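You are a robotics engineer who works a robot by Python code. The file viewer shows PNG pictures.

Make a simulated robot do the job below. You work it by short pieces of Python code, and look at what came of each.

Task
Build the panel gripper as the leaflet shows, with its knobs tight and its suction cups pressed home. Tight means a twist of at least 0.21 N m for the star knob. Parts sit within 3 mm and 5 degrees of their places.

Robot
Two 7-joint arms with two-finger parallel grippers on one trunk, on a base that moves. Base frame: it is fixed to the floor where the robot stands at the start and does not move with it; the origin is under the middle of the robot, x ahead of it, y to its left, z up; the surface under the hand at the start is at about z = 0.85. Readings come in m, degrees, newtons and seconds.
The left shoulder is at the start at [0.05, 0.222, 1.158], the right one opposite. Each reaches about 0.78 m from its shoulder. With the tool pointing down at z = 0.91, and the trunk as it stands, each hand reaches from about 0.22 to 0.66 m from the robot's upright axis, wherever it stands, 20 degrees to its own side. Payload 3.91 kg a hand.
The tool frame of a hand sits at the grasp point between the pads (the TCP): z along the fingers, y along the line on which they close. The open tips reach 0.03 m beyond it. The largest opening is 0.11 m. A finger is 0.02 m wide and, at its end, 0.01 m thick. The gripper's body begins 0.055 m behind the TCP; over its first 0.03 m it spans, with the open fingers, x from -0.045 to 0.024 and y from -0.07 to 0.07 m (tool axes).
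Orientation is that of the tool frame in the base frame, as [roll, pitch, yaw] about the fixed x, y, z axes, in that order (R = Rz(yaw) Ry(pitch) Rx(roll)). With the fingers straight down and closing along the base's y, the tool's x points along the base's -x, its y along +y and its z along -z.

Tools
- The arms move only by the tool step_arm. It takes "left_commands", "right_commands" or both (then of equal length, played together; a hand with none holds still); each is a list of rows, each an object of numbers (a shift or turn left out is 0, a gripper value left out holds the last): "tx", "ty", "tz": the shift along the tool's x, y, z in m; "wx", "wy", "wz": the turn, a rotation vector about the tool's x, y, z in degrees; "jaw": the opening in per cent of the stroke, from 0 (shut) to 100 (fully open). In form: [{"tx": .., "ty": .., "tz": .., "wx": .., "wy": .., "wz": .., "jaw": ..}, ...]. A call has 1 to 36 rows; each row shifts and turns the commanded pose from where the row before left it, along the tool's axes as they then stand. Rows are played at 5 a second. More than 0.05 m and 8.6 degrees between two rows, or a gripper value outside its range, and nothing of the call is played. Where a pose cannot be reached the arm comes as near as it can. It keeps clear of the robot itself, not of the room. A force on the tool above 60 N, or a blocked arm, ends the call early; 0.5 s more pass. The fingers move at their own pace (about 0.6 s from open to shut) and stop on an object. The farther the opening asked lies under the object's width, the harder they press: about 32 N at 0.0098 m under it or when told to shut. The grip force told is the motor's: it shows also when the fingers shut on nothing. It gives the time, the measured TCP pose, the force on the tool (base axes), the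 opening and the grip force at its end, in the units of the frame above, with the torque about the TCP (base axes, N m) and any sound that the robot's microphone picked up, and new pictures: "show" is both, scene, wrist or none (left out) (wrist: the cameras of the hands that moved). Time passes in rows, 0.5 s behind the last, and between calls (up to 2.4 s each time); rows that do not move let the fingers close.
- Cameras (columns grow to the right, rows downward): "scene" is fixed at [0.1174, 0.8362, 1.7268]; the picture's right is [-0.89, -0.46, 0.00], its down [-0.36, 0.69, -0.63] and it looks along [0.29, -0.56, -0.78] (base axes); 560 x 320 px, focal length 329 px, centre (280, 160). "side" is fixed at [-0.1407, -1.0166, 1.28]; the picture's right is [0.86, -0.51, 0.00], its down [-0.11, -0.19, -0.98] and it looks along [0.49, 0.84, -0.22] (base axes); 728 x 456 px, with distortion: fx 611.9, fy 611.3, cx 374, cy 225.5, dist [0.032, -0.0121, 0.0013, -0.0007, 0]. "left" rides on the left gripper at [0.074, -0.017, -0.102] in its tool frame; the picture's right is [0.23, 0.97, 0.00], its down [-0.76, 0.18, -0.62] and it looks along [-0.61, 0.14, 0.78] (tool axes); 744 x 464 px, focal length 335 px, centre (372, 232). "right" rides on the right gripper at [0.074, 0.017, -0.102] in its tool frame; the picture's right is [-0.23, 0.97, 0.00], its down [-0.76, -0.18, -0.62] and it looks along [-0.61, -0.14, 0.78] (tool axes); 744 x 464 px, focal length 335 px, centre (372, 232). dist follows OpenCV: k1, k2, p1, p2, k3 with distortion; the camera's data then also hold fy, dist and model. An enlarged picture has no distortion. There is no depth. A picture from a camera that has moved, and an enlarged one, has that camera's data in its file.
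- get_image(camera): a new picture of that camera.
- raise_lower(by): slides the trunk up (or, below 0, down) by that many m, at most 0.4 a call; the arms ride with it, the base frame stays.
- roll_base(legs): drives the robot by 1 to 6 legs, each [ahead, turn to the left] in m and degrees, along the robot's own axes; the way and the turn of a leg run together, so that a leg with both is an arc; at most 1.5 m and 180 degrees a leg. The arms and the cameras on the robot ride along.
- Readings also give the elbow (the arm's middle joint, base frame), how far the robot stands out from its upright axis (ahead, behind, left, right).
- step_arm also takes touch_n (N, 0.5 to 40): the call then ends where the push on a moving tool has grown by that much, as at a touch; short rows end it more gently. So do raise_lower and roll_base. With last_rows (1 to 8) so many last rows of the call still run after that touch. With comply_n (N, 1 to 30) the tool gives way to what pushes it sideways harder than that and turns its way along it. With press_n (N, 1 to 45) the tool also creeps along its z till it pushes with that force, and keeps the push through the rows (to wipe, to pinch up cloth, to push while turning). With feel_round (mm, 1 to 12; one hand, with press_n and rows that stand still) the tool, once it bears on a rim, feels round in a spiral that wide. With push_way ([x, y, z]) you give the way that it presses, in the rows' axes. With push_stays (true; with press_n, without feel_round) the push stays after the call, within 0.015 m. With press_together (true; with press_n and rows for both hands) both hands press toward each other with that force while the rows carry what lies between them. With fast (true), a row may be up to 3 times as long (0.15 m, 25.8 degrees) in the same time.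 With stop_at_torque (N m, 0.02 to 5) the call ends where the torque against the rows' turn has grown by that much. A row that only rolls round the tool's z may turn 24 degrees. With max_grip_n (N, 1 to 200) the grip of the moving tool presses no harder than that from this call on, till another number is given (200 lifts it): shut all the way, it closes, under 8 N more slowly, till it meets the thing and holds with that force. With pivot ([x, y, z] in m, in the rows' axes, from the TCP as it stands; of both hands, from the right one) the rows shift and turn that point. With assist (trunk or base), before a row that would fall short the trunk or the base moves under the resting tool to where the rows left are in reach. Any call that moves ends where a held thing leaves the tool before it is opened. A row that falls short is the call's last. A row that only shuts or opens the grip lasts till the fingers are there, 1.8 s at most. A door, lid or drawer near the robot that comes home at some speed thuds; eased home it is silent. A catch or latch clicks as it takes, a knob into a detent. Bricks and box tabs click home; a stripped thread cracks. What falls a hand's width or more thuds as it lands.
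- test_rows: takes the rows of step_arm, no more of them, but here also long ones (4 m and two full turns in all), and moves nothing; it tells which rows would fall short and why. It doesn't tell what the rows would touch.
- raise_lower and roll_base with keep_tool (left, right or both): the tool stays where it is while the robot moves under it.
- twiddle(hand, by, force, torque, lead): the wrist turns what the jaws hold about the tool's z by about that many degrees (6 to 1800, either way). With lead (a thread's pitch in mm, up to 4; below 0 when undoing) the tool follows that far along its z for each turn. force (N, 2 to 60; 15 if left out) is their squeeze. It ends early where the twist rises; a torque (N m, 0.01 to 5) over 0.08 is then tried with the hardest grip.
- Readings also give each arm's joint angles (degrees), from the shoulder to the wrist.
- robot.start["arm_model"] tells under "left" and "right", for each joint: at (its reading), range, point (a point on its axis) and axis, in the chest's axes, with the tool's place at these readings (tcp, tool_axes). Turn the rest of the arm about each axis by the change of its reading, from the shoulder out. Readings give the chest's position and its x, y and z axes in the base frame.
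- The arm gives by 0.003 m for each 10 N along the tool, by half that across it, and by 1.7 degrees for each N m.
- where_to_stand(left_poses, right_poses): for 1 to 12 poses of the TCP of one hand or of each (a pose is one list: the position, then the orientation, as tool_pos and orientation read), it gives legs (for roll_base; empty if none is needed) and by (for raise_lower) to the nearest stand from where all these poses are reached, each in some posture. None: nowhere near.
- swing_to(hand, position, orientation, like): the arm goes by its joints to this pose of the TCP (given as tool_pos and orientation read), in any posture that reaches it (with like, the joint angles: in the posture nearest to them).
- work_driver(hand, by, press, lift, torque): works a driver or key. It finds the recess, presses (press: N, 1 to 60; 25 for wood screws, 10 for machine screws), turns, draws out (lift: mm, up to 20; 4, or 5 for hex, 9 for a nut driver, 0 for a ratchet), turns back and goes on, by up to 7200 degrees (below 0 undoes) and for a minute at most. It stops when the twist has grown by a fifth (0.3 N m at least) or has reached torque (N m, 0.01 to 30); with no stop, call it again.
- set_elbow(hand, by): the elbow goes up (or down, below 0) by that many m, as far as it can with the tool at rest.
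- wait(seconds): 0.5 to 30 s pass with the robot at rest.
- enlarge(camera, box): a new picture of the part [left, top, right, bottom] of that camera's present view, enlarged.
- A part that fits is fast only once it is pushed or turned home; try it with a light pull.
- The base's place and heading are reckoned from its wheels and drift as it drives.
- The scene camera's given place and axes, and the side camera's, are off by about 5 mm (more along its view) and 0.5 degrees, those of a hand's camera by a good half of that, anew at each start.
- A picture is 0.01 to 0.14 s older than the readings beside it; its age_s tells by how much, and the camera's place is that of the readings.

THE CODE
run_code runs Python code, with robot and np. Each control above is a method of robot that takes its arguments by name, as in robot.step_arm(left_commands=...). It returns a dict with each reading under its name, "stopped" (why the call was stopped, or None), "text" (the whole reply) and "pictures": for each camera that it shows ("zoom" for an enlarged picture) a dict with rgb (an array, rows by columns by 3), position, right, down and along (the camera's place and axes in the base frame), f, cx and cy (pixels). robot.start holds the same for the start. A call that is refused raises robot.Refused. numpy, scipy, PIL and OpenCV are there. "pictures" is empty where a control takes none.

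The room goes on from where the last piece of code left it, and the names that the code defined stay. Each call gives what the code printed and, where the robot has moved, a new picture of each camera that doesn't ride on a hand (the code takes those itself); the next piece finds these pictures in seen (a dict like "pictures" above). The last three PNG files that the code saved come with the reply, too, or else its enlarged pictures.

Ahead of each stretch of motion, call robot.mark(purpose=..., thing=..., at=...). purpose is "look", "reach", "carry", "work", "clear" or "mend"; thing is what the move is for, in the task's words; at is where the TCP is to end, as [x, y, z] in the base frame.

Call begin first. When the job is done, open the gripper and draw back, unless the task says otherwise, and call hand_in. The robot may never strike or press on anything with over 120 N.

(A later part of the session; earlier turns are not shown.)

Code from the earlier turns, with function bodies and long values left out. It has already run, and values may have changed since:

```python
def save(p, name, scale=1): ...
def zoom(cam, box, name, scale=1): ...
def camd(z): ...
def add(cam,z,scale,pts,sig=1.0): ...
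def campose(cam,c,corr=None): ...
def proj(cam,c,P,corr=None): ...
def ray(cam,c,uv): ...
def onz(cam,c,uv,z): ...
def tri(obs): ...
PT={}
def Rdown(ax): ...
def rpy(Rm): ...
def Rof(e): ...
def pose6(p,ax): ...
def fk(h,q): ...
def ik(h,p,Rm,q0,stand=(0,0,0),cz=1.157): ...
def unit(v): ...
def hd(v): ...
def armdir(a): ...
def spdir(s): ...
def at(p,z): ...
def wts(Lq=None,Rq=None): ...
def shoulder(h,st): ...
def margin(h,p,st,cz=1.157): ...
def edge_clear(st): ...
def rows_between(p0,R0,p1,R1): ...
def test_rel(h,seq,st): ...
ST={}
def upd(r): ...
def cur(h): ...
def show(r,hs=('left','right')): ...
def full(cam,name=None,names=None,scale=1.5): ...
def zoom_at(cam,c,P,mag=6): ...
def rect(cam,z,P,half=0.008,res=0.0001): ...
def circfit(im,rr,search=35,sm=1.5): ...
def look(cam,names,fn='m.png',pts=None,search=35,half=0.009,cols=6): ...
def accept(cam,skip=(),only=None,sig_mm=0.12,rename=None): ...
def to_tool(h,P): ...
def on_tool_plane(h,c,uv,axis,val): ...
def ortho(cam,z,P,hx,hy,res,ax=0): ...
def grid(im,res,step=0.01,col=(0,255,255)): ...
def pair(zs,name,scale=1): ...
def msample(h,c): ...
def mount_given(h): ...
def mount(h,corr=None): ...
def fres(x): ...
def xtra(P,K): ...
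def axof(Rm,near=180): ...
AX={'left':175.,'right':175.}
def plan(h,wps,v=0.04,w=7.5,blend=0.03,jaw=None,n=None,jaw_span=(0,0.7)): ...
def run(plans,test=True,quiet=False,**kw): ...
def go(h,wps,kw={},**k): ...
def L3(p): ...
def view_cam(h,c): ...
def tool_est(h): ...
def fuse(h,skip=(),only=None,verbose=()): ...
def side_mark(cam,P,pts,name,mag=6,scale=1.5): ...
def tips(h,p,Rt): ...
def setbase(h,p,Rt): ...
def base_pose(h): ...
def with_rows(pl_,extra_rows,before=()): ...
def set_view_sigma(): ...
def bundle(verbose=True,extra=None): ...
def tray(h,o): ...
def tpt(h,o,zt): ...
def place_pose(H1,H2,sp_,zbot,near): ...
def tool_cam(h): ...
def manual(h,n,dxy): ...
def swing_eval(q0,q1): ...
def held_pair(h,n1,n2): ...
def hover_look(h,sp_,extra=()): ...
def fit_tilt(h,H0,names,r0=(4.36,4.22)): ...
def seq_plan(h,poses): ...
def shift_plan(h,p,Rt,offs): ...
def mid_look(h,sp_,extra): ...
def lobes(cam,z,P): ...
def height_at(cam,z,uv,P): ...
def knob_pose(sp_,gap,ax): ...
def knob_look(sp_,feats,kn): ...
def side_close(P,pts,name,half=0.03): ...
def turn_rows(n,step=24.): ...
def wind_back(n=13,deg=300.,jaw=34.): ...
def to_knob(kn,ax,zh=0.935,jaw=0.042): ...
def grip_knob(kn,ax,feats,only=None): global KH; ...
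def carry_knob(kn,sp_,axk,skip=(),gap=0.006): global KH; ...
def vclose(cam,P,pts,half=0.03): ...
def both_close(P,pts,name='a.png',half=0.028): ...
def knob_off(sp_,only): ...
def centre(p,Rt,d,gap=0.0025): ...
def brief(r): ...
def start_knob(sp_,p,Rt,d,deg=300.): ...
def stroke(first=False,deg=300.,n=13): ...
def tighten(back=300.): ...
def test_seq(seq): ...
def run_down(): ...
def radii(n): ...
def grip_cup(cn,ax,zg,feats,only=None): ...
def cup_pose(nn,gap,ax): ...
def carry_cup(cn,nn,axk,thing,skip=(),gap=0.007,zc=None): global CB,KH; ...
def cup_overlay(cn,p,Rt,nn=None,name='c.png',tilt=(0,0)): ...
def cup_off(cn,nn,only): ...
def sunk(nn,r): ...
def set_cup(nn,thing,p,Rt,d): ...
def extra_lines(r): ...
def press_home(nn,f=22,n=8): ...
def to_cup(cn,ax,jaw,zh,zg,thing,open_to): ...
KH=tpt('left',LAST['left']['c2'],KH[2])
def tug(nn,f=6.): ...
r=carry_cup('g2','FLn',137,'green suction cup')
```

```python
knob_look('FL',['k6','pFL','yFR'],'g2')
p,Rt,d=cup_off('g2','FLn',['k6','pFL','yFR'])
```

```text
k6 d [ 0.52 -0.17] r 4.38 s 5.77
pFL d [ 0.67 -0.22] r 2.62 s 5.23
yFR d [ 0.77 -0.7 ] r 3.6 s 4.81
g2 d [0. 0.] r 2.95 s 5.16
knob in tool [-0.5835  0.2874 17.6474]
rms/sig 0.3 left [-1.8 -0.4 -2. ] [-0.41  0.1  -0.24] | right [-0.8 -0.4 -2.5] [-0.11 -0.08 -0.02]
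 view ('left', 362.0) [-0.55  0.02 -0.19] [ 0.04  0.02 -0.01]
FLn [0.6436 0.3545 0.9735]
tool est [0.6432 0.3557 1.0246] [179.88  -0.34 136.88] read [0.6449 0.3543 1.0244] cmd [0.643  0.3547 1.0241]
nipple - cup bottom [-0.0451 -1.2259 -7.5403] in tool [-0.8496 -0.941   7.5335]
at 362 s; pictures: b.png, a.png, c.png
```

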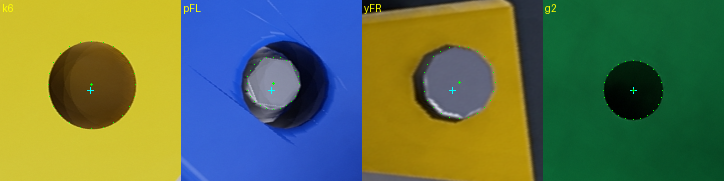

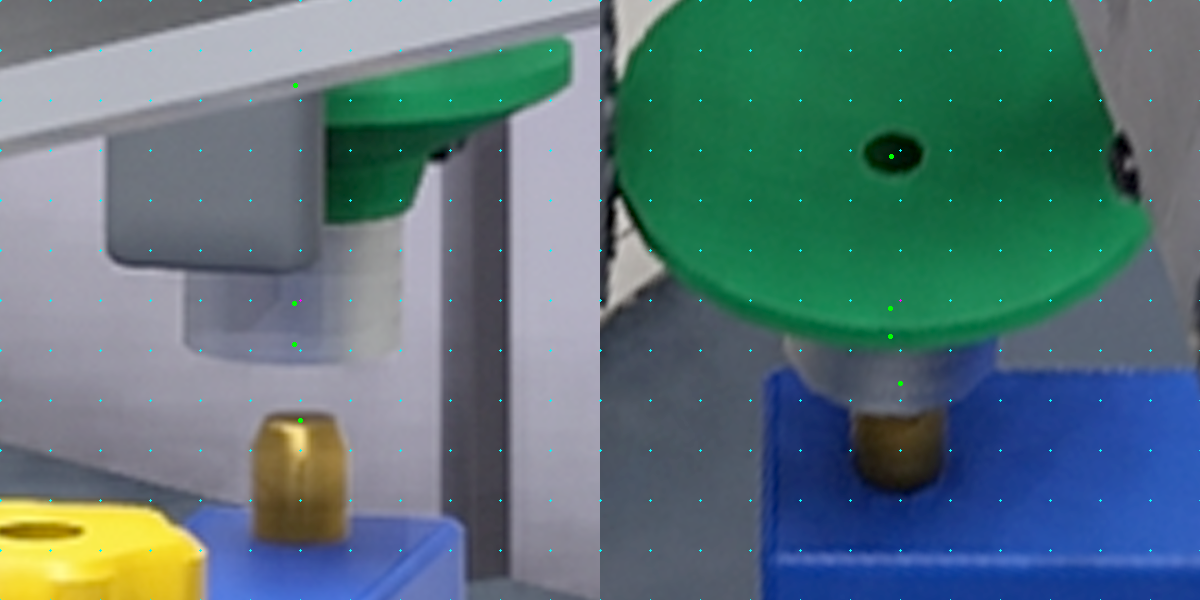

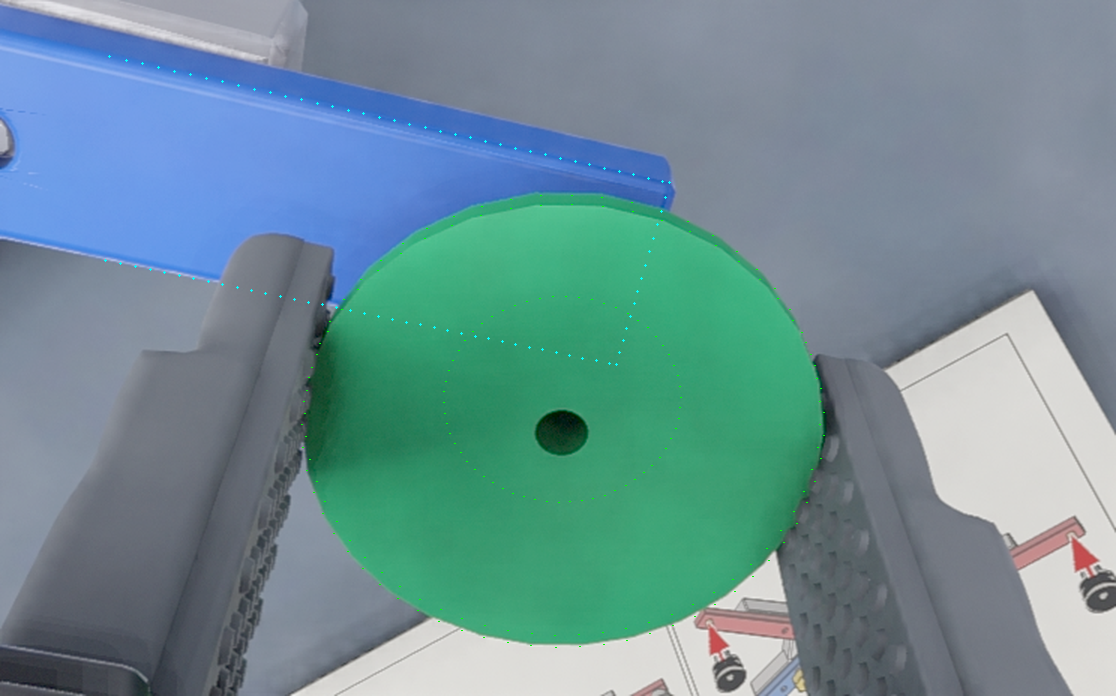

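```python
r=centre(p,Rt,d)
knob_look('FL',['k6','pFL','yFR'],'g2')
p,Rt,d=cup_off('g2','FLn',['k6','pFL','yFR'])
```

```text
t 362.7 stopped: None
  left [0.6438, 0.3534, 1.0196] [179.9, -0.3, 136.9] F [1.2, -0.2, -0.3] T [0.02, 0.01, -0.02] w 0.0545 31.5 q [88.9, 65.7, -78.5, 87.4, 88.8, -100.6, -16.7]
  > left joints allow a turn about the tool's z of: [150.0, -180.0]
k6 d [-0.48 -0.8 ] r 4.38 s 5.93
pFL d [-0.43 -0.8 ] r 2.62 s 5.17
yFR d [ 0.08 -0.95] r 3.6 s 4.68
g2 d [0. 0.] r 2.95 s 5.23
knob in tool [-0.5835  0.2874 17.6474]
rms/sig 0.3 left [-1.7 -0.4 -2. ] [-0.41  0.1  -0.24] | right [-0.8 -0.4 -2.5] [-0.11 -0.08 -0.02]
 view ('left', 362.7) [ 0.5   0.43 -0.34] [ 0.02  0.04 -0.06]
FLn [0.6436 0.3545 0.9735]
tool est [0.6432 0.3537 1.0198] [179.8   -0.26 136.93] read [0.6438 0.3534 1.0196] cmd [0.6432 0.3544 1.0196]
nipple - cup bottom [-0.1134  0.6699 -2.709 ] in tool [0.5281 0.4026 2.7128]
at 363 s; pictures: scene, side, b.png, a.png, c.png
```

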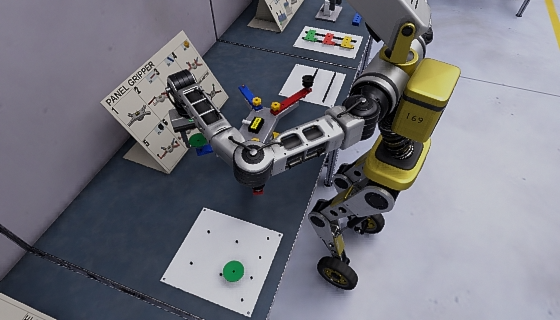

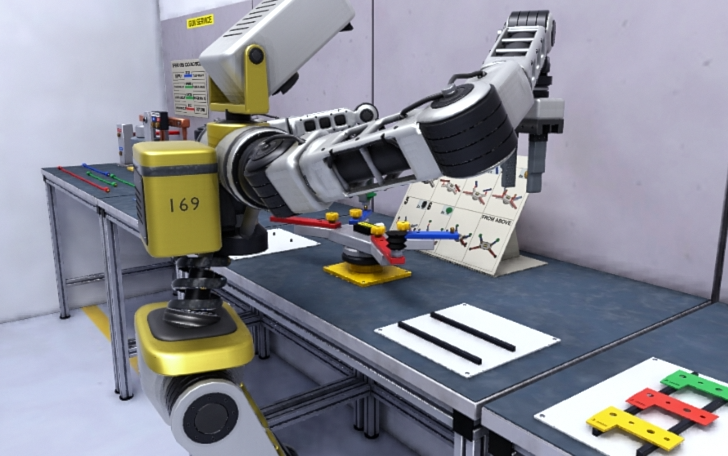

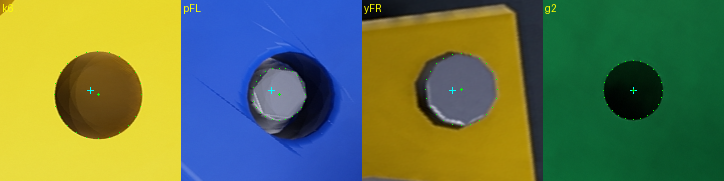

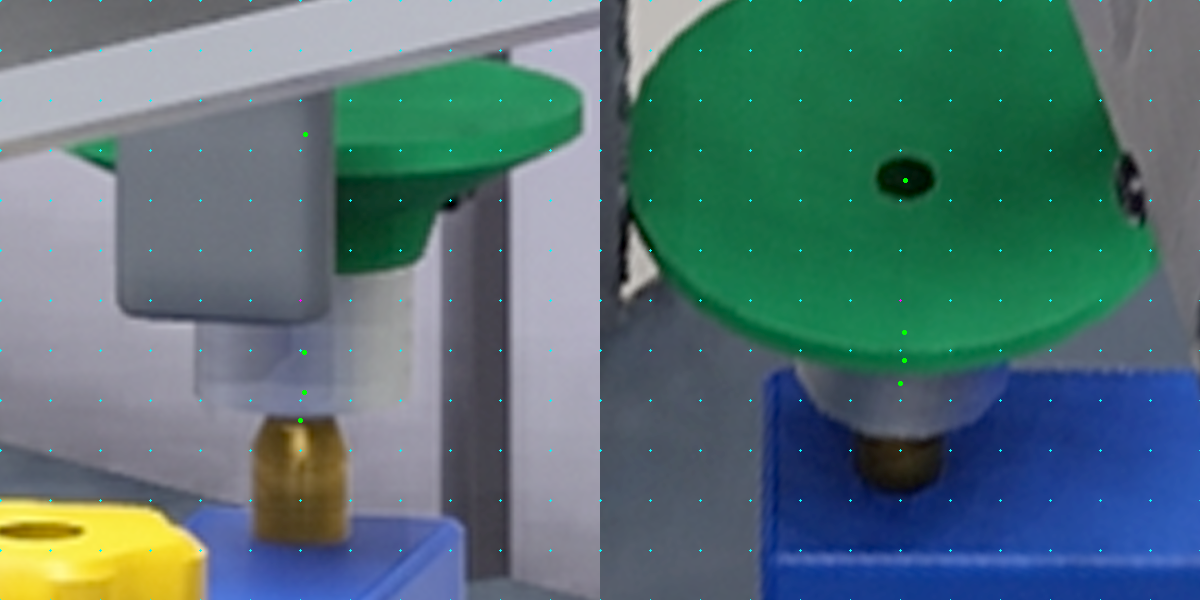

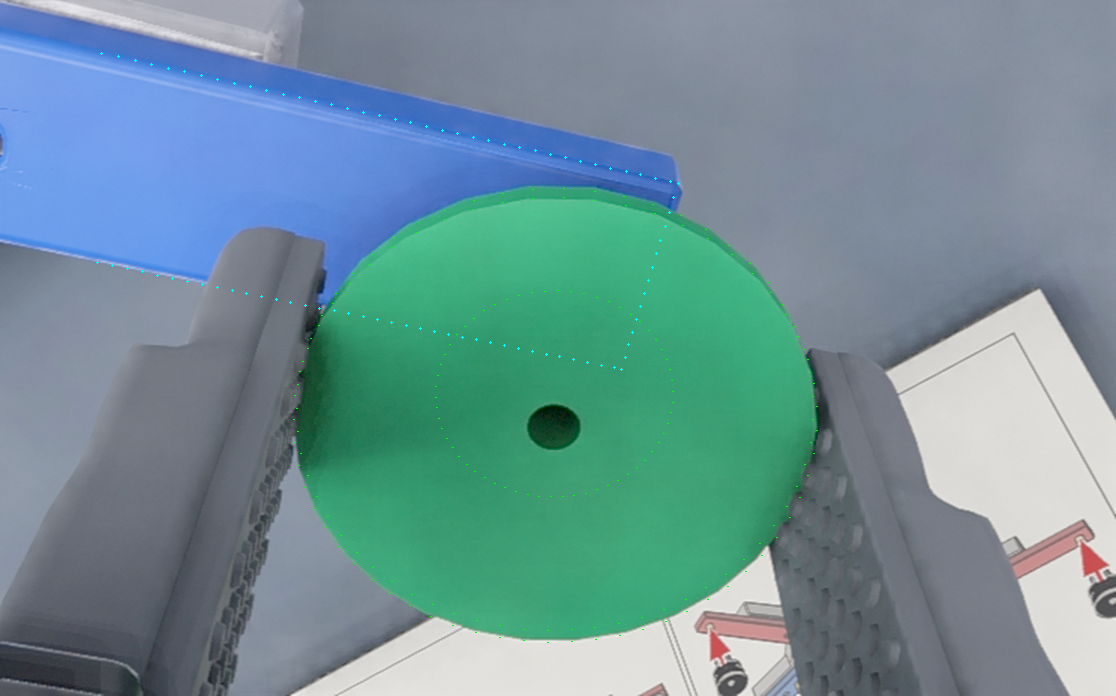

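```python
def tug(nn,f=6.):
    dz=(ST['left_wrist_force'][2]+f)*0.0003+0.0013
    r=upd(robot.step_arm(left_commands=[{'tz':-dz/4}]*4+[{},{},{}])); brief(r); extra_lines(r); print('sunk mm',sunk(nn,r)*1000); return r
def fit_cup(nn,thing,p,Rt,d):
    r=set_cup(nn,thing,p,Rt,d)
    if sunk(nn,r)>0.0035 and r['left_wrist_force'][2]<3.5:
        r=press_home(nn,n=8)
        if 'snap' in r['text']: r=tug(nn,5.)
    both_close(PT[nn]+[0,0,0.006],[],'a.png',0.03); return r
r=fit_cup('FLn','green suction cup',p,Rt,d)
```

```text
t 364.4 None [0.6435, 0.3534, 1.0055] F [0.2, -0.1, 2.4] T [0.01, 0.02, -0.02] w 0.0545 q [87.2, 66.1, -78.8, 87.8, 88.3, -98.7, -16.7] []
sunk mm 11.571351720819578
  t 366.4 None [0.644, 0.3542, 1.0057] F [2.1, 4.4, 22.3] T [-0.14, 0.2, -0.08] w 0.0545 q [86.7, 66.3, -78.5, 87.7, 88.3, -98.1, -17.0] ['heard: snap']
['heard: snap'] mean F [0.05, 3.4, 18.85]
sunk mm 11.3713517208196
  t 367.9 None [0.6441, 0.3542, 1.0057] F [0.2, 0.0, 2.9] T [-0.13, 0.0, -0.02] w 0.0545 q [86.6, 66.3, -78.3, 88.0, 88.2, -98.4, -16.8] []
[] mean F [-0.2, 0.21, 3.95]
sunk mm 11.3713517208196
at 368 s; pictures: scene, side, a.png
```

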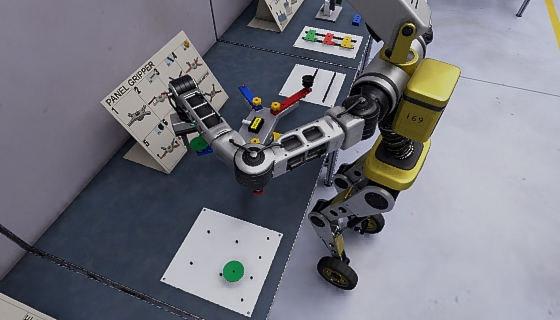

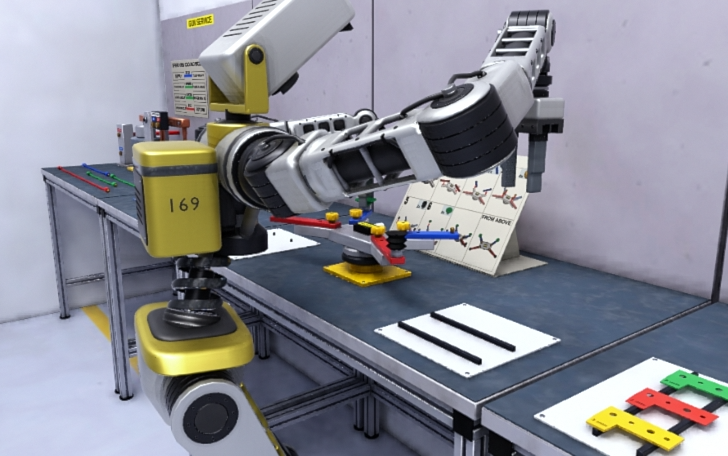

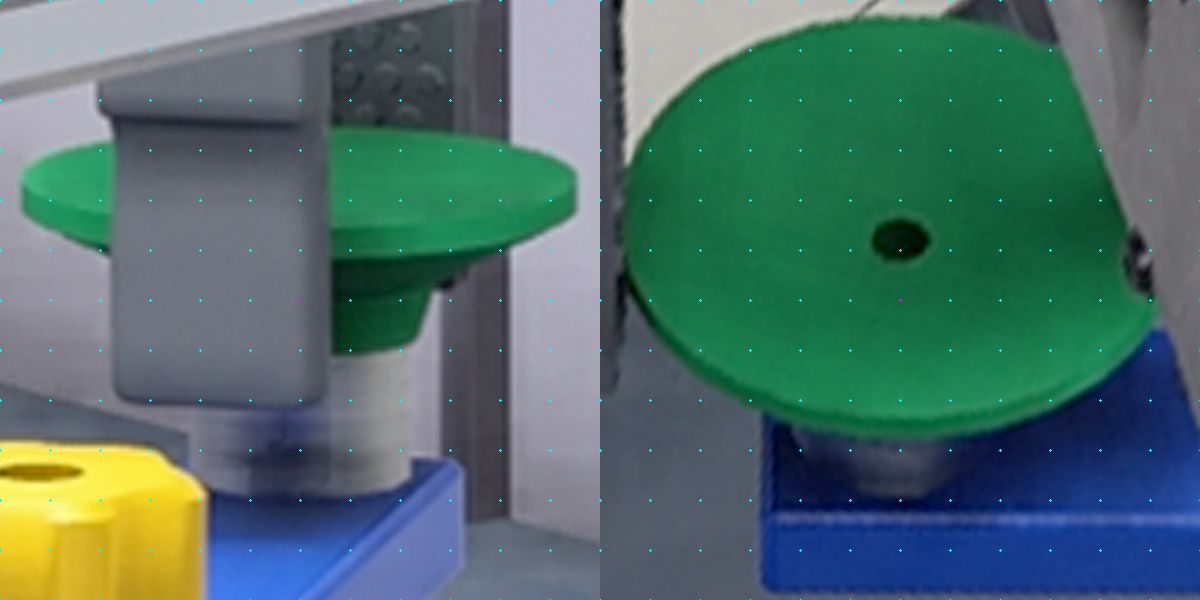

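```python
r=upd(robot.step_arm(left_commands=[{'tz':-0.0022},{'tz':-0.0022},{},{},{}])); brief(r); extra_lines(r)
if r['left_mean force'][2]<-3.0:
    AX['left']=137.
    r=to_cup('g1',165,0.074,0.945,0.900,'green suction cup',0.072)
    if r: pl=full('left','a.png',list(PT)); o=look('left',['g1','kFR','kFL','kNR','kNL'],'b.png')
```

```text
t 369.0 None [0.6441, 0.3542, 1.0057] F [3.4, 1.1, -2.9] T [-0.14, 0.03, -0.03] w 0.0545 q [86.7, 66.4, -78.2, 88.2, 88.2, -98.6, -16.6] []
[] mean F [3.1, 1.04, -3.8]
t 373.5 stopped: None
  left [0.3704, 0.6082, 0.9459] [-179.9, 0.0, 164.8] F [-0.5, -0.1, 0.5] T [0.0, 0.0, 0.01] w 0.074 0.0 q [80.6, 120.0, -90.4, 94.5, 94.0, -81.3, -36.1]
  > left joints allow a turn about the tool's z of: [130.0, -210.0]
g1 d [-0.2   0.57] r 2.95 s 5.21
kFR d [3.57 2.2 ] r 3.3 s 1.17
kFL d [1.1  2.92] r 3.38 s 1.43
kNR d [-0.25  0.43] r 3.9 s 5.54
at 374 s; pictures: scene, side, a.png, b.png
```

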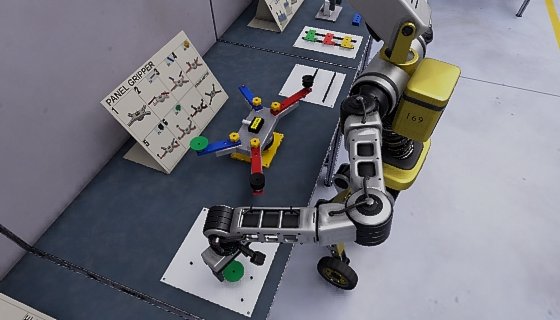

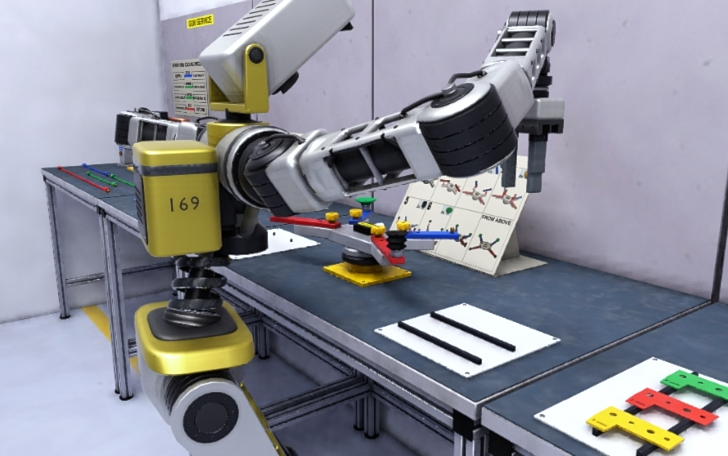

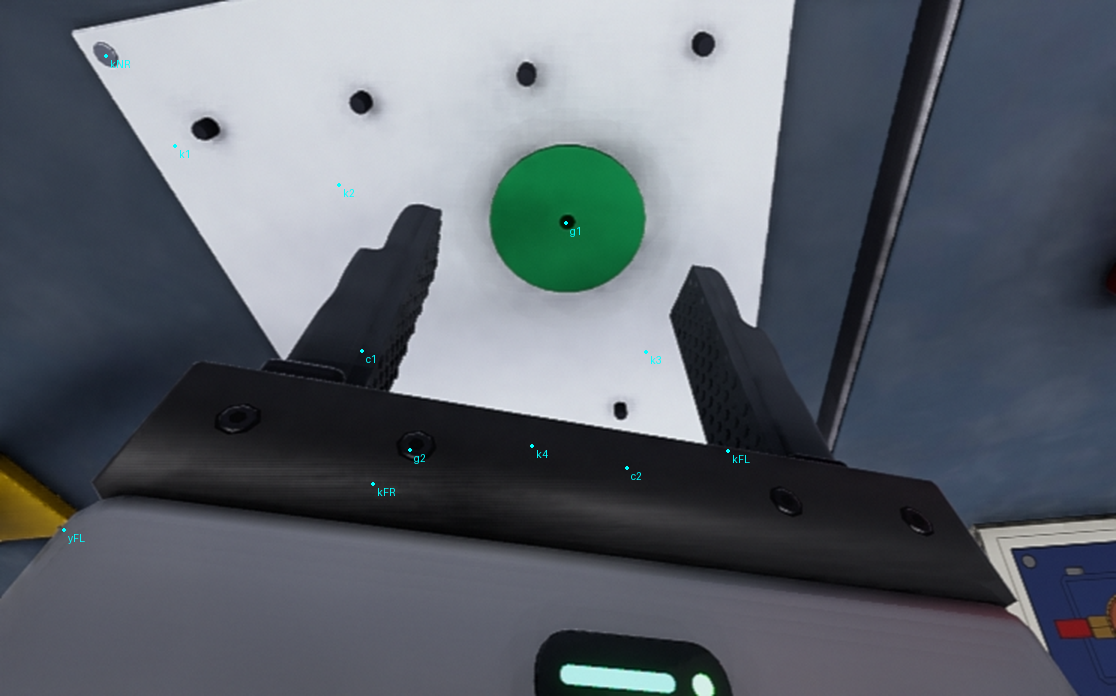

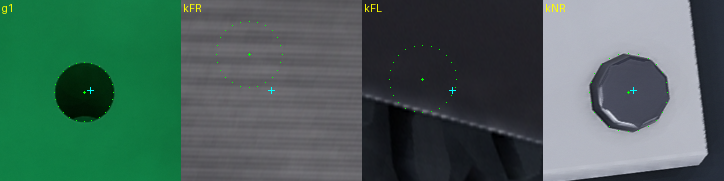

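```python
grip_cup('g1',165,0.901,['kNR'],only=['g1','kNR'])
```

```text
rms/sig 0.3 left [-1.8 -0.4 -2. ] [-0.41  0.1  -0.24] | right [-0.8 -0.4 -2.5] [-0.11 -0.08 -0.02]
 view ('left', 373.5) [ 0.23 -0.51 -0.13] [-0.   -0.01  0.  ]
g1 [0.3732 0.6103 0.8799]
tool est [0.3705 0.6087 0.9459] [-179.91   -0.1   164.9 ] read [0.3704 0.6082 0.9459] cmd [0.3732 0.6103 0.945 ]
t 376.0 stopped: None
  left [0.3745, 0.6109, 0.9028] [-179.9, 0.0, 164.8] F [-0.3, 0.2, 0.2] T [0.01, 0.0, 0.0] w 0.0545 31.9 q [80.3, 117.4, -98.2, 92.3, 94.0, -73.2, -36.2]
  > left joints allow a turn about the tool's z of: [130.0, -210.0]
g1 d [0.3  0.92] r 2.95 s 4.88
at 376 s; pictures: scene, side, b.png, a.png
```

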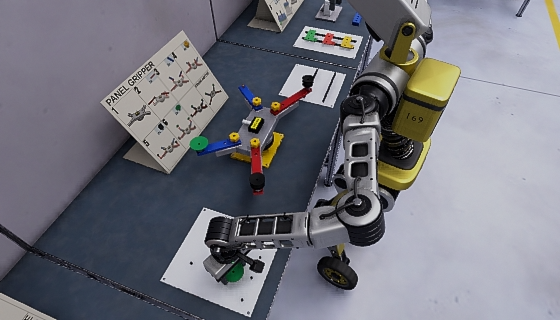

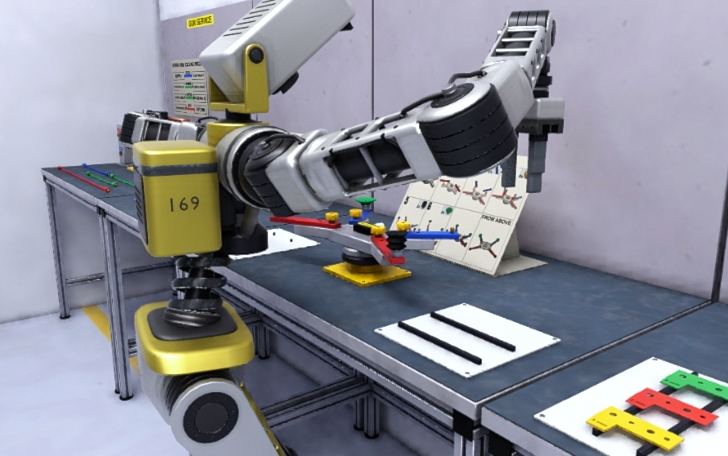

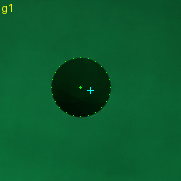

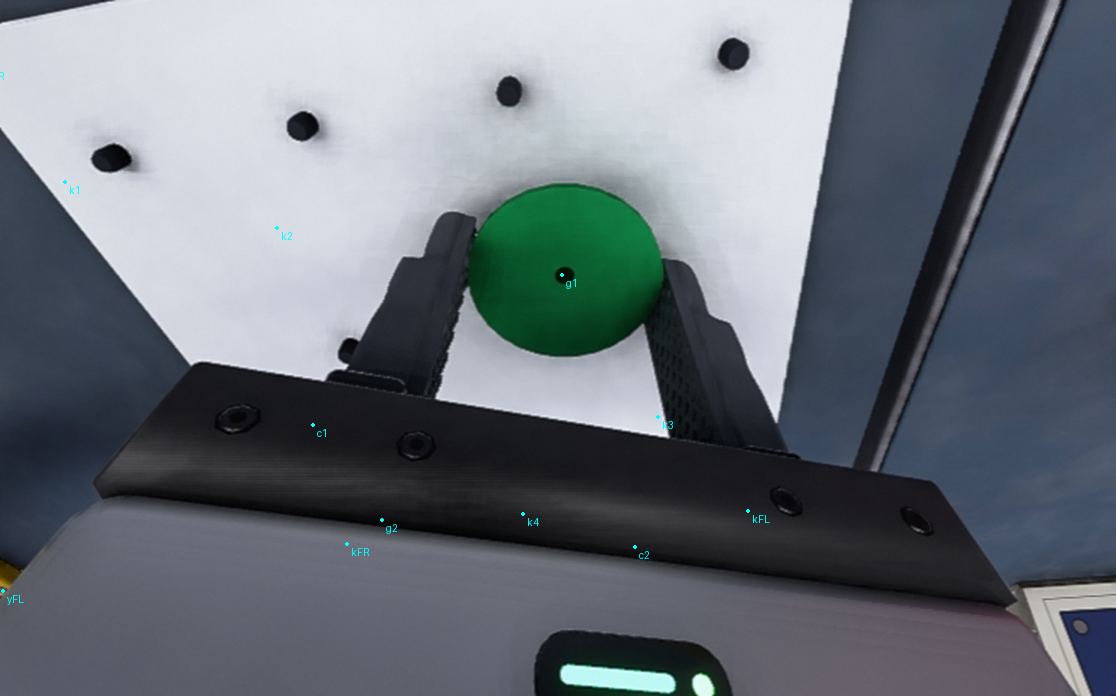

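```python
r=carry_cup('g1','FRn',228,'green suction cup',zc=1.07)
if r:
    print(r['left_elbow']); pl=full('left','c.png',list(PT)); knob_look('FR',['k8','pFR','k7','yFR','pNR'],'g1')
    p,Rt=tool_cam('left'); both_close(PT['FRn']+[0,0,0.012],[PT['FRn'],p+Rt@(KH+[0,0,CB]),p+Rt@KH],'a.png',0.03)
```

```text
rms/sig 0.3 left [-1.8 -0.4 -2. ] [-0.41  0.1  -0.24] | right [-0.8 -0.4 -2.5] [-0.11 -0.08 -0.02]
FRn [0.6829 0.0354 0.9735]
g1 [0.3732 0.6103 0.8799]
tool est [0.3741 0.6108 0.9027] [-179.92   -0.21  164.92] read [0.3745 0.6109 0.9028] cmd [0.3732 0.6103 0.901 ]
cup in tool [ 0.6282  0.3086 22.8771] 0.02586053553101797
23
t 381.0 stopped: None
  left [0.6872, 0.0395, 1.0313] [-179.7, 0.0, -131.8] F [0.1, 0.8, -0.6] T [-0.01, -0.01, -0.03] w 0.0545 31.7 q [94.0, 19.3, -83.8, 70.5, 90.9, -98.1, 104.5]
  > left joints allow a turn about the tool's z of: [270.0, -60.0]
[0.5089, 0.2654, 1.1781]
k8 d [-0.52  0.98] r 4.38 s 5.82
pFR d [-0.28  0.83] r 2.52 s 5.55
yFR d [-3.48 -3.63] r 4.2 s 0.87
g1 d [0.05 0.07] r 2.95 s 5.29
knob in tool [ 0.539   0.3214 22.8771]
at 381 s; pictures: scene, side, c.png, b.png, a.png
```

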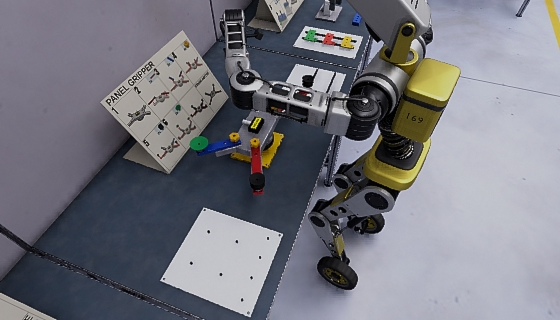

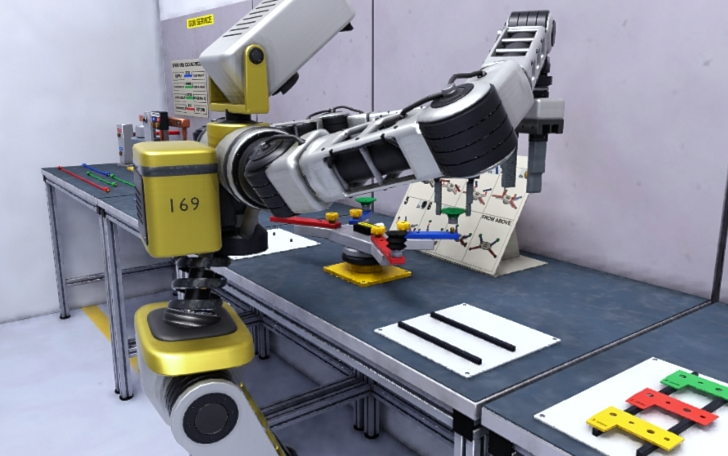

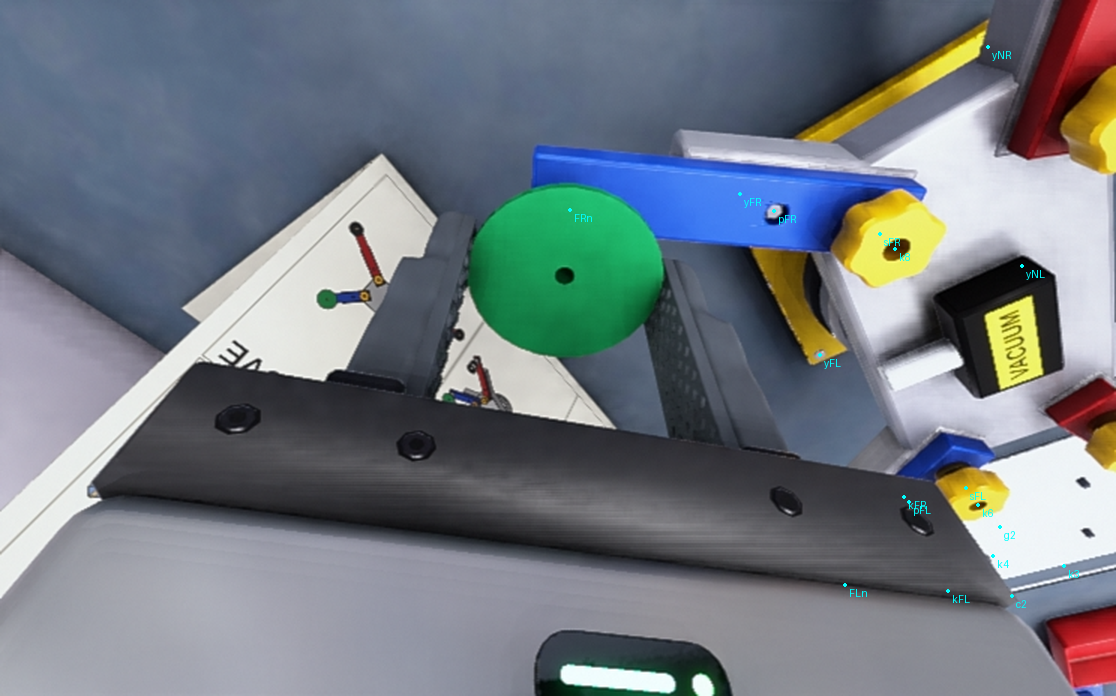

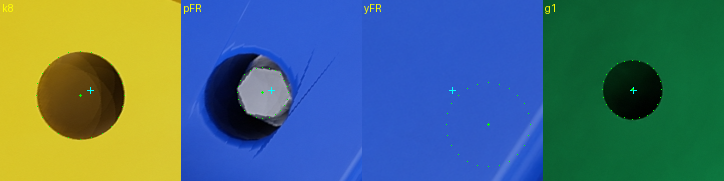

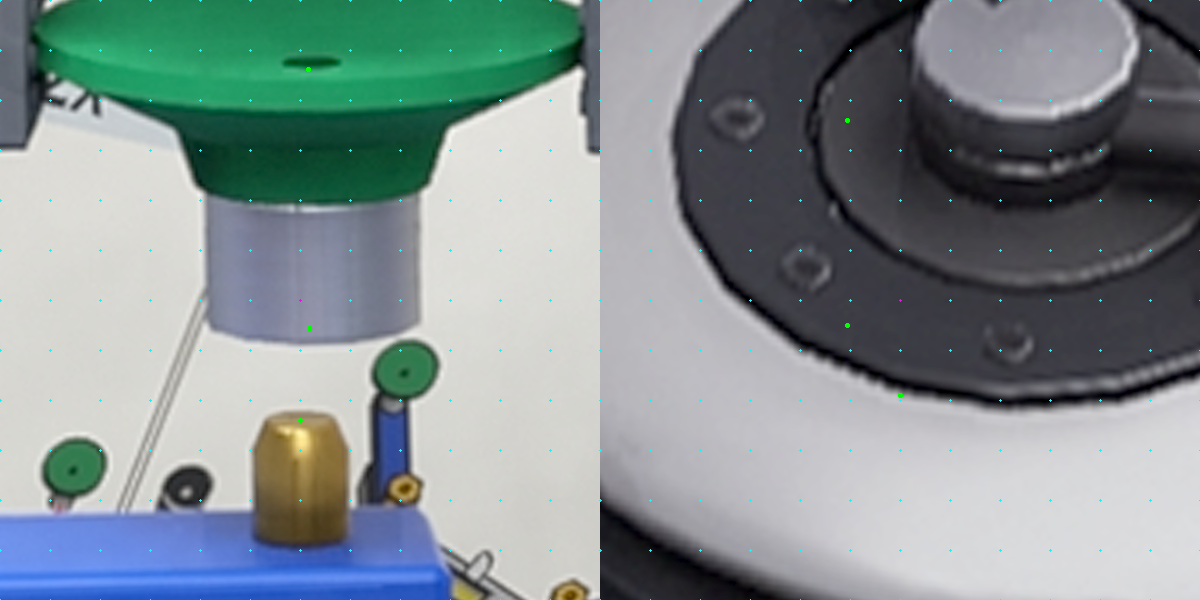

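```python
import inspect
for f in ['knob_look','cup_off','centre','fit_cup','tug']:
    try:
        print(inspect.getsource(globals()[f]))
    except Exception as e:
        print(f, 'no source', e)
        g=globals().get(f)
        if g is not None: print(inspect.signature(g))
print(knob_look('FR',['k8','pFR','k6','yFL'],'g1'))
```

```text
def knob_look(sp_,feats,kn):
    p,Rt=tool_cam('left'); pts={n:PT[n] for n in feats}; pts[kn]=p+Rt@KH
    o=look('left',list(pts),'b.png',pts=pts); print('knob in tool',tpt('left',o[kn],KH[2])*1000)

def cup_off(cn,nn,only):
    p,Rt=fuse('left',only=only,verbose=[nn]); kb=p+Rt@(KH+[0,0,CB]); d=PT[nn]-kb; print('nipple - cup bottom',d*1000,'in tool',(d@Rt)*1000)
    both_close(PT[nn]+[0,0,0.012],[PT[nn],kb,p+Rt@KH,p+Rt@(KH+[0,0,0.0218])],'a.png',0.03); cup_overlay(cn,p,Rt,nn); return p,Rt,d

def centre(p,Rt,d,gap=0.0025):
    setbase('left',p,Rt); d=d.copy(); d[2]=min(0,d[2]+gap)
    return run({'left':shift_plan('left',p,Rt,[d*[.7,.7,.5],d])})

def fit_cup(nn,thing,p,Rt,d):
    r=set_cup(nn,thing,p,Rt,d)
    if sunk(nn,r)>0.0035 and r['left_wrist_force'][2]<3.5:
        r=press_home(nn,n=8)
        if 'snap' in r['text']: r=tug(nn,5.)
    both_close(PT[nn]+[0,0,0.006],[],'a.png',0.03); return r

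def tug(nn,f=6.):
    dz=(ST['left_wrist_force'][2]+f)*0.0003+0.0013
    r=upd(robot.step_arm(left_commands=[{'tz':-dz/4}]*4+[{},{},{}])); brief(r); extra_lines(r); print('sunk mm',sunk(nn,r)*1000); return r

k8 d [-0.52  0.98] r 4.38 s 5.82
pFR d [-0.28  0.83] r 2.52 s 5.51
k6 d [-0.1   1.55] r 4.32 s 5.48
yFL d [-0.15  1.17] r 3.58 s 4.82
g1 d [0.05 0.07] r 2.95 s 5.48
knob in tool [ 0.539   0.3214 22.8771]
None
at 381 s; pictures: b.png
```

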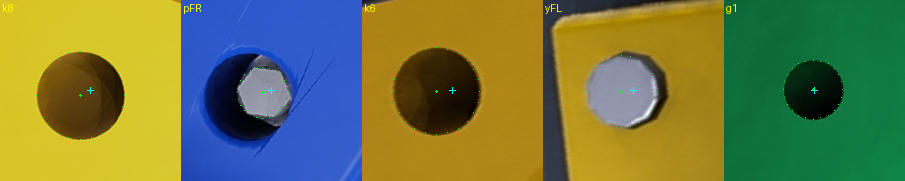

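```python
p,Rt,d=cup_off('g1','FRn',['k8','pFR','k6','yFL'])
```

```text
rms/sig 0.3 left [-1.8 -0.4 -2. ] [-0.41  0.1  -0.24] | right [-0.8 -0.4 -2.5] [-0.11 -0.08 -0.02]
 view ('left', 381.0) [ 0.19 -0.46 -0.39] [-0.   -0.03  0.07]
FRn [0.6829 0.0353 0.9736]
tool est [0.6875 0.0388 1.0311] [-179.66    0.05 -131.79] read [0.6872 0.0395 1.0313] cmd [0.6835 0.0356 1.0293]
nipple - cup bottom [-4.2681 -3.0773 -8.7637] in tool [5.1468 1.1844 8.7519]
at 381 s; pictures: a.png, c.png
```

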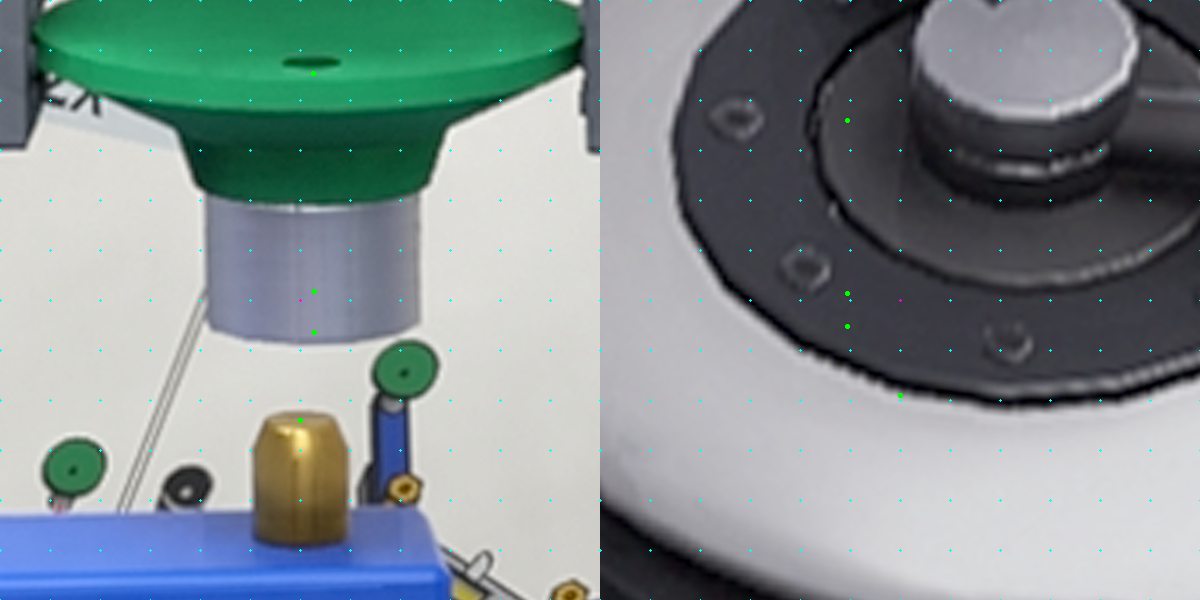

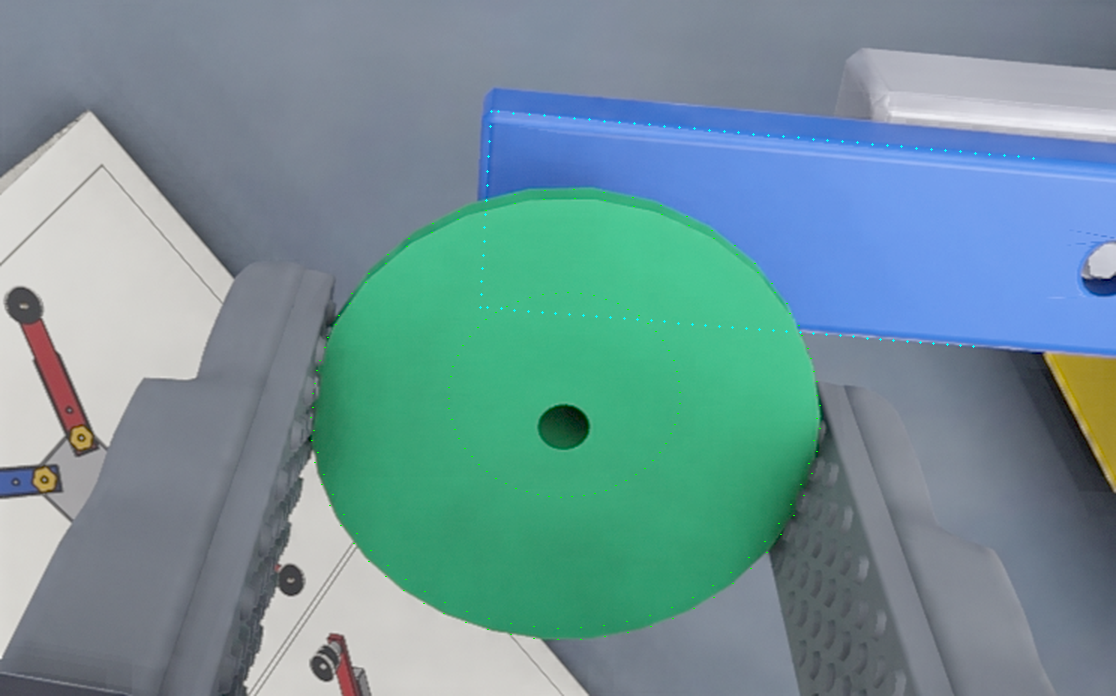

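```python
print({k:ST[k] for k in ST if k.startswith('left') })
dt=d@Rt
print(robot.test_rows(left_commands=[{'tx':float(dt[0]),'ty':float(dt[1]),'tz':0.006},{'tz':0.016}])['text'])
```

```text
{'left_tool_pos': [0.6872, 0.0395, 1.0313], 'left_orientation': [-179.7, 0.0, -131.8], 'left_wrist_force': [0.1, 0.8, -0.6], 'left_torque': [-0.01, -0.01, -0.03], 'left_grip_width': 0.0545, 'left_grip_force': 31.7, 'left_joint angles': [94.0, 19.3, -83.8, 70.5, 90.9, -98.1, 104.5], 'left_elbow': [0.5089, 0.2654, 1.1781], 'left_mean force': [0.0, -0.14, -0.11], "left joints allow a turn about the tool's z of": [270.0, -60.0]}
every row is in reach
at 381 s; pictures: scene, side
```

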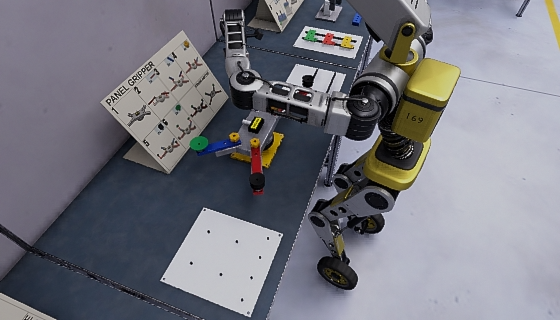

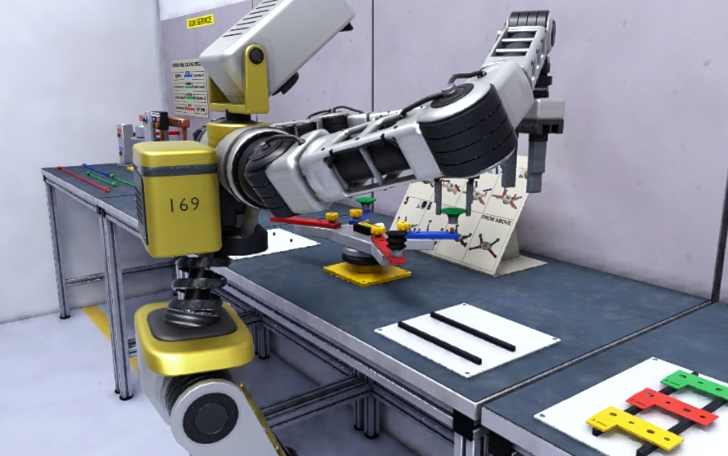

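```python
robot.mark(purpose='carry',thing='green suction cup',at=L3(at(PT['FRn'],PT['FRn'][2]+0.0025+CB+KH[2])))
r=centre(p,Rt,d)
knob_look('FR',['k8','pFR','k6','yFL'],'g1')
p,Rt,d=cup_off('g1','FRn',['k8','pFR','k6','yFL'])
```

```text
t 381.8 stopped: None
  left [0.6829, 0.0356, 1.0236] [-179.7, 0.1, -131.8] F [0.4, -0.4, 0.7] T [0.01, 0.04, -0.01] w 0.0545 32.0 q [93.3, 19.3, -83.9, 71.9, 90.5, -97.5, 105.8]
  > left joints allow a turn about the tool's z of: [270.0, -60.0]
k8 d [0.28 1.1 ] r 4.38 s 5.83
pFR d [0.43 0.9 ] r 2.6 s 5.17
k6 d [0.   2.35] r 4.32 s 5.25
yFL d [0.4  1.78] r 3.6 s 4.72
g1 d [0.05 0.07] r 2.95 s 5.28
knob in tool [ 0.5392  0.3214 22.8771]
rms/sig 0.3 left [-1.8 -0.4 -1.9] [-0.41  0.1  -0.24] | right [-0.8 -0.4 -2.5] [-0.11 -0.08 -0.03]
 view ('left', 381.8) [-0.45 -0.45 -0.55] [-0.08  0.02 -0.  ]
FRn [0.6829 0.0354 0.9736]
tool est [0.6825 0.035  1.0242] [-179.7     0.13 -131.84] read [0.6829 0.0356 1.0236] cmd [0.6833 0.0358 1.0248]
nipple - cup bottom [ 0.7773  0.6797 -1.9275] in tool [-1.0204 -0.1155  1.9305]
at 382 s; pictures: scene, side, b.png, a.png, c.png
```

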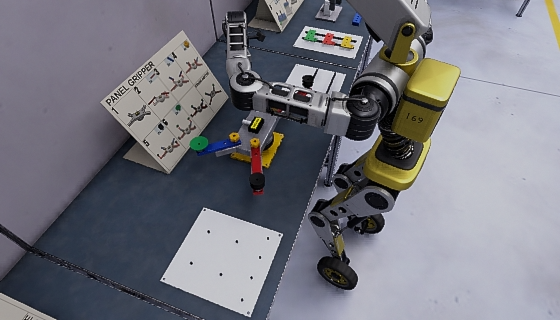

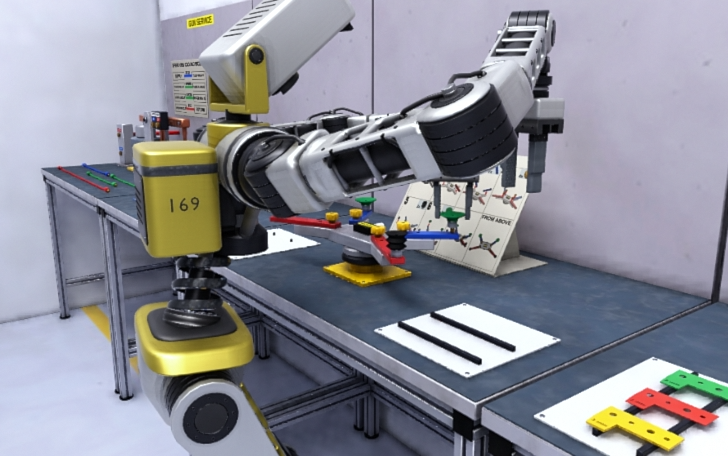

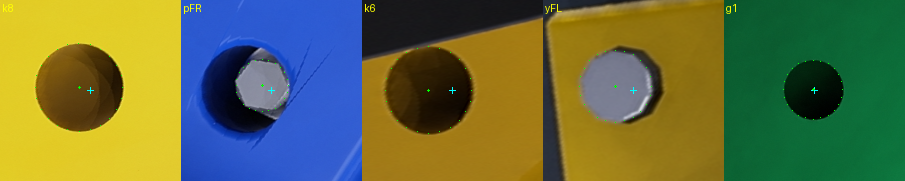

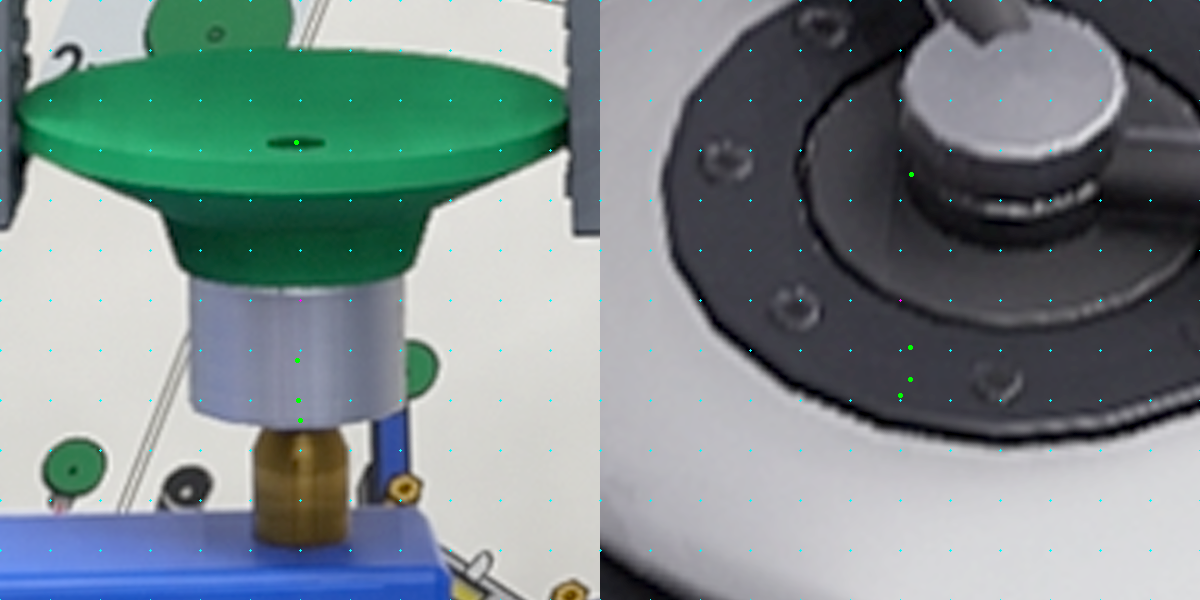

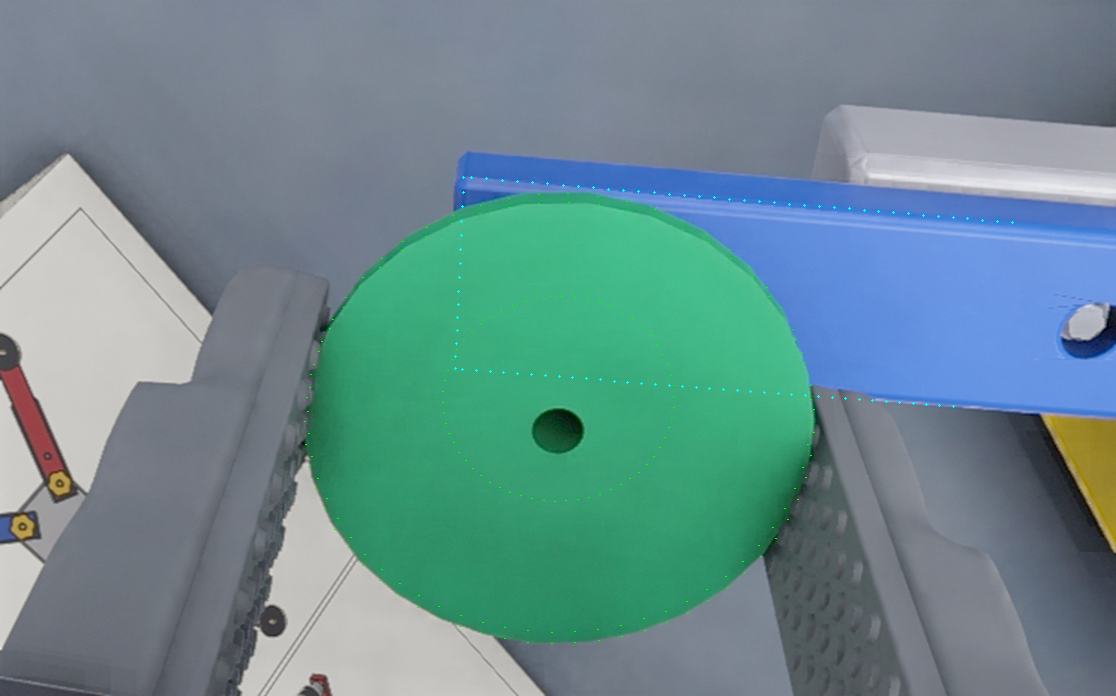

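```python
r=fit_cup('FRn','green suction cup',p,Rt,d)
```

```text
t 383.6 None [0.683, 0.0347, 1.0121] F [0.0, 0.2, 2.3] T [0.03, 0.05, 0.01] w 0.0545 q [91.9, 19.5, -84.3, 72.0, 89.6, -96.4, 105.6] []
sunk mm 10.20503721099053
  t 385.4 None [0.6837, 0.0357, 1.0098] F [1.3, 1.1, 21.8] T [0.29, 0.26, -0.02] w 0.0545 q [91.7, 19.3, -84.2, 71.7, 89.2, -96.4, 105.5] ['heard: snap']
['heard: snap'] mean F [0.63, 2.13, 18.55]
sunk mm 12.5050372109905
  t 386.9 None [0.6837, 0.0357, 1.0098] F [0.3, 0.5, 6.2] T [0.11, 0.04, 0.0] w 0.0545 q [91.6, 19.5, -84.0, 72.1, 89.1, -96.5, 105.7] []
[] mean F [0.93, -0.09, 5.54]
sunk mm 12.5050372109905
at 387 s; pictures: scene, side, a.png
```

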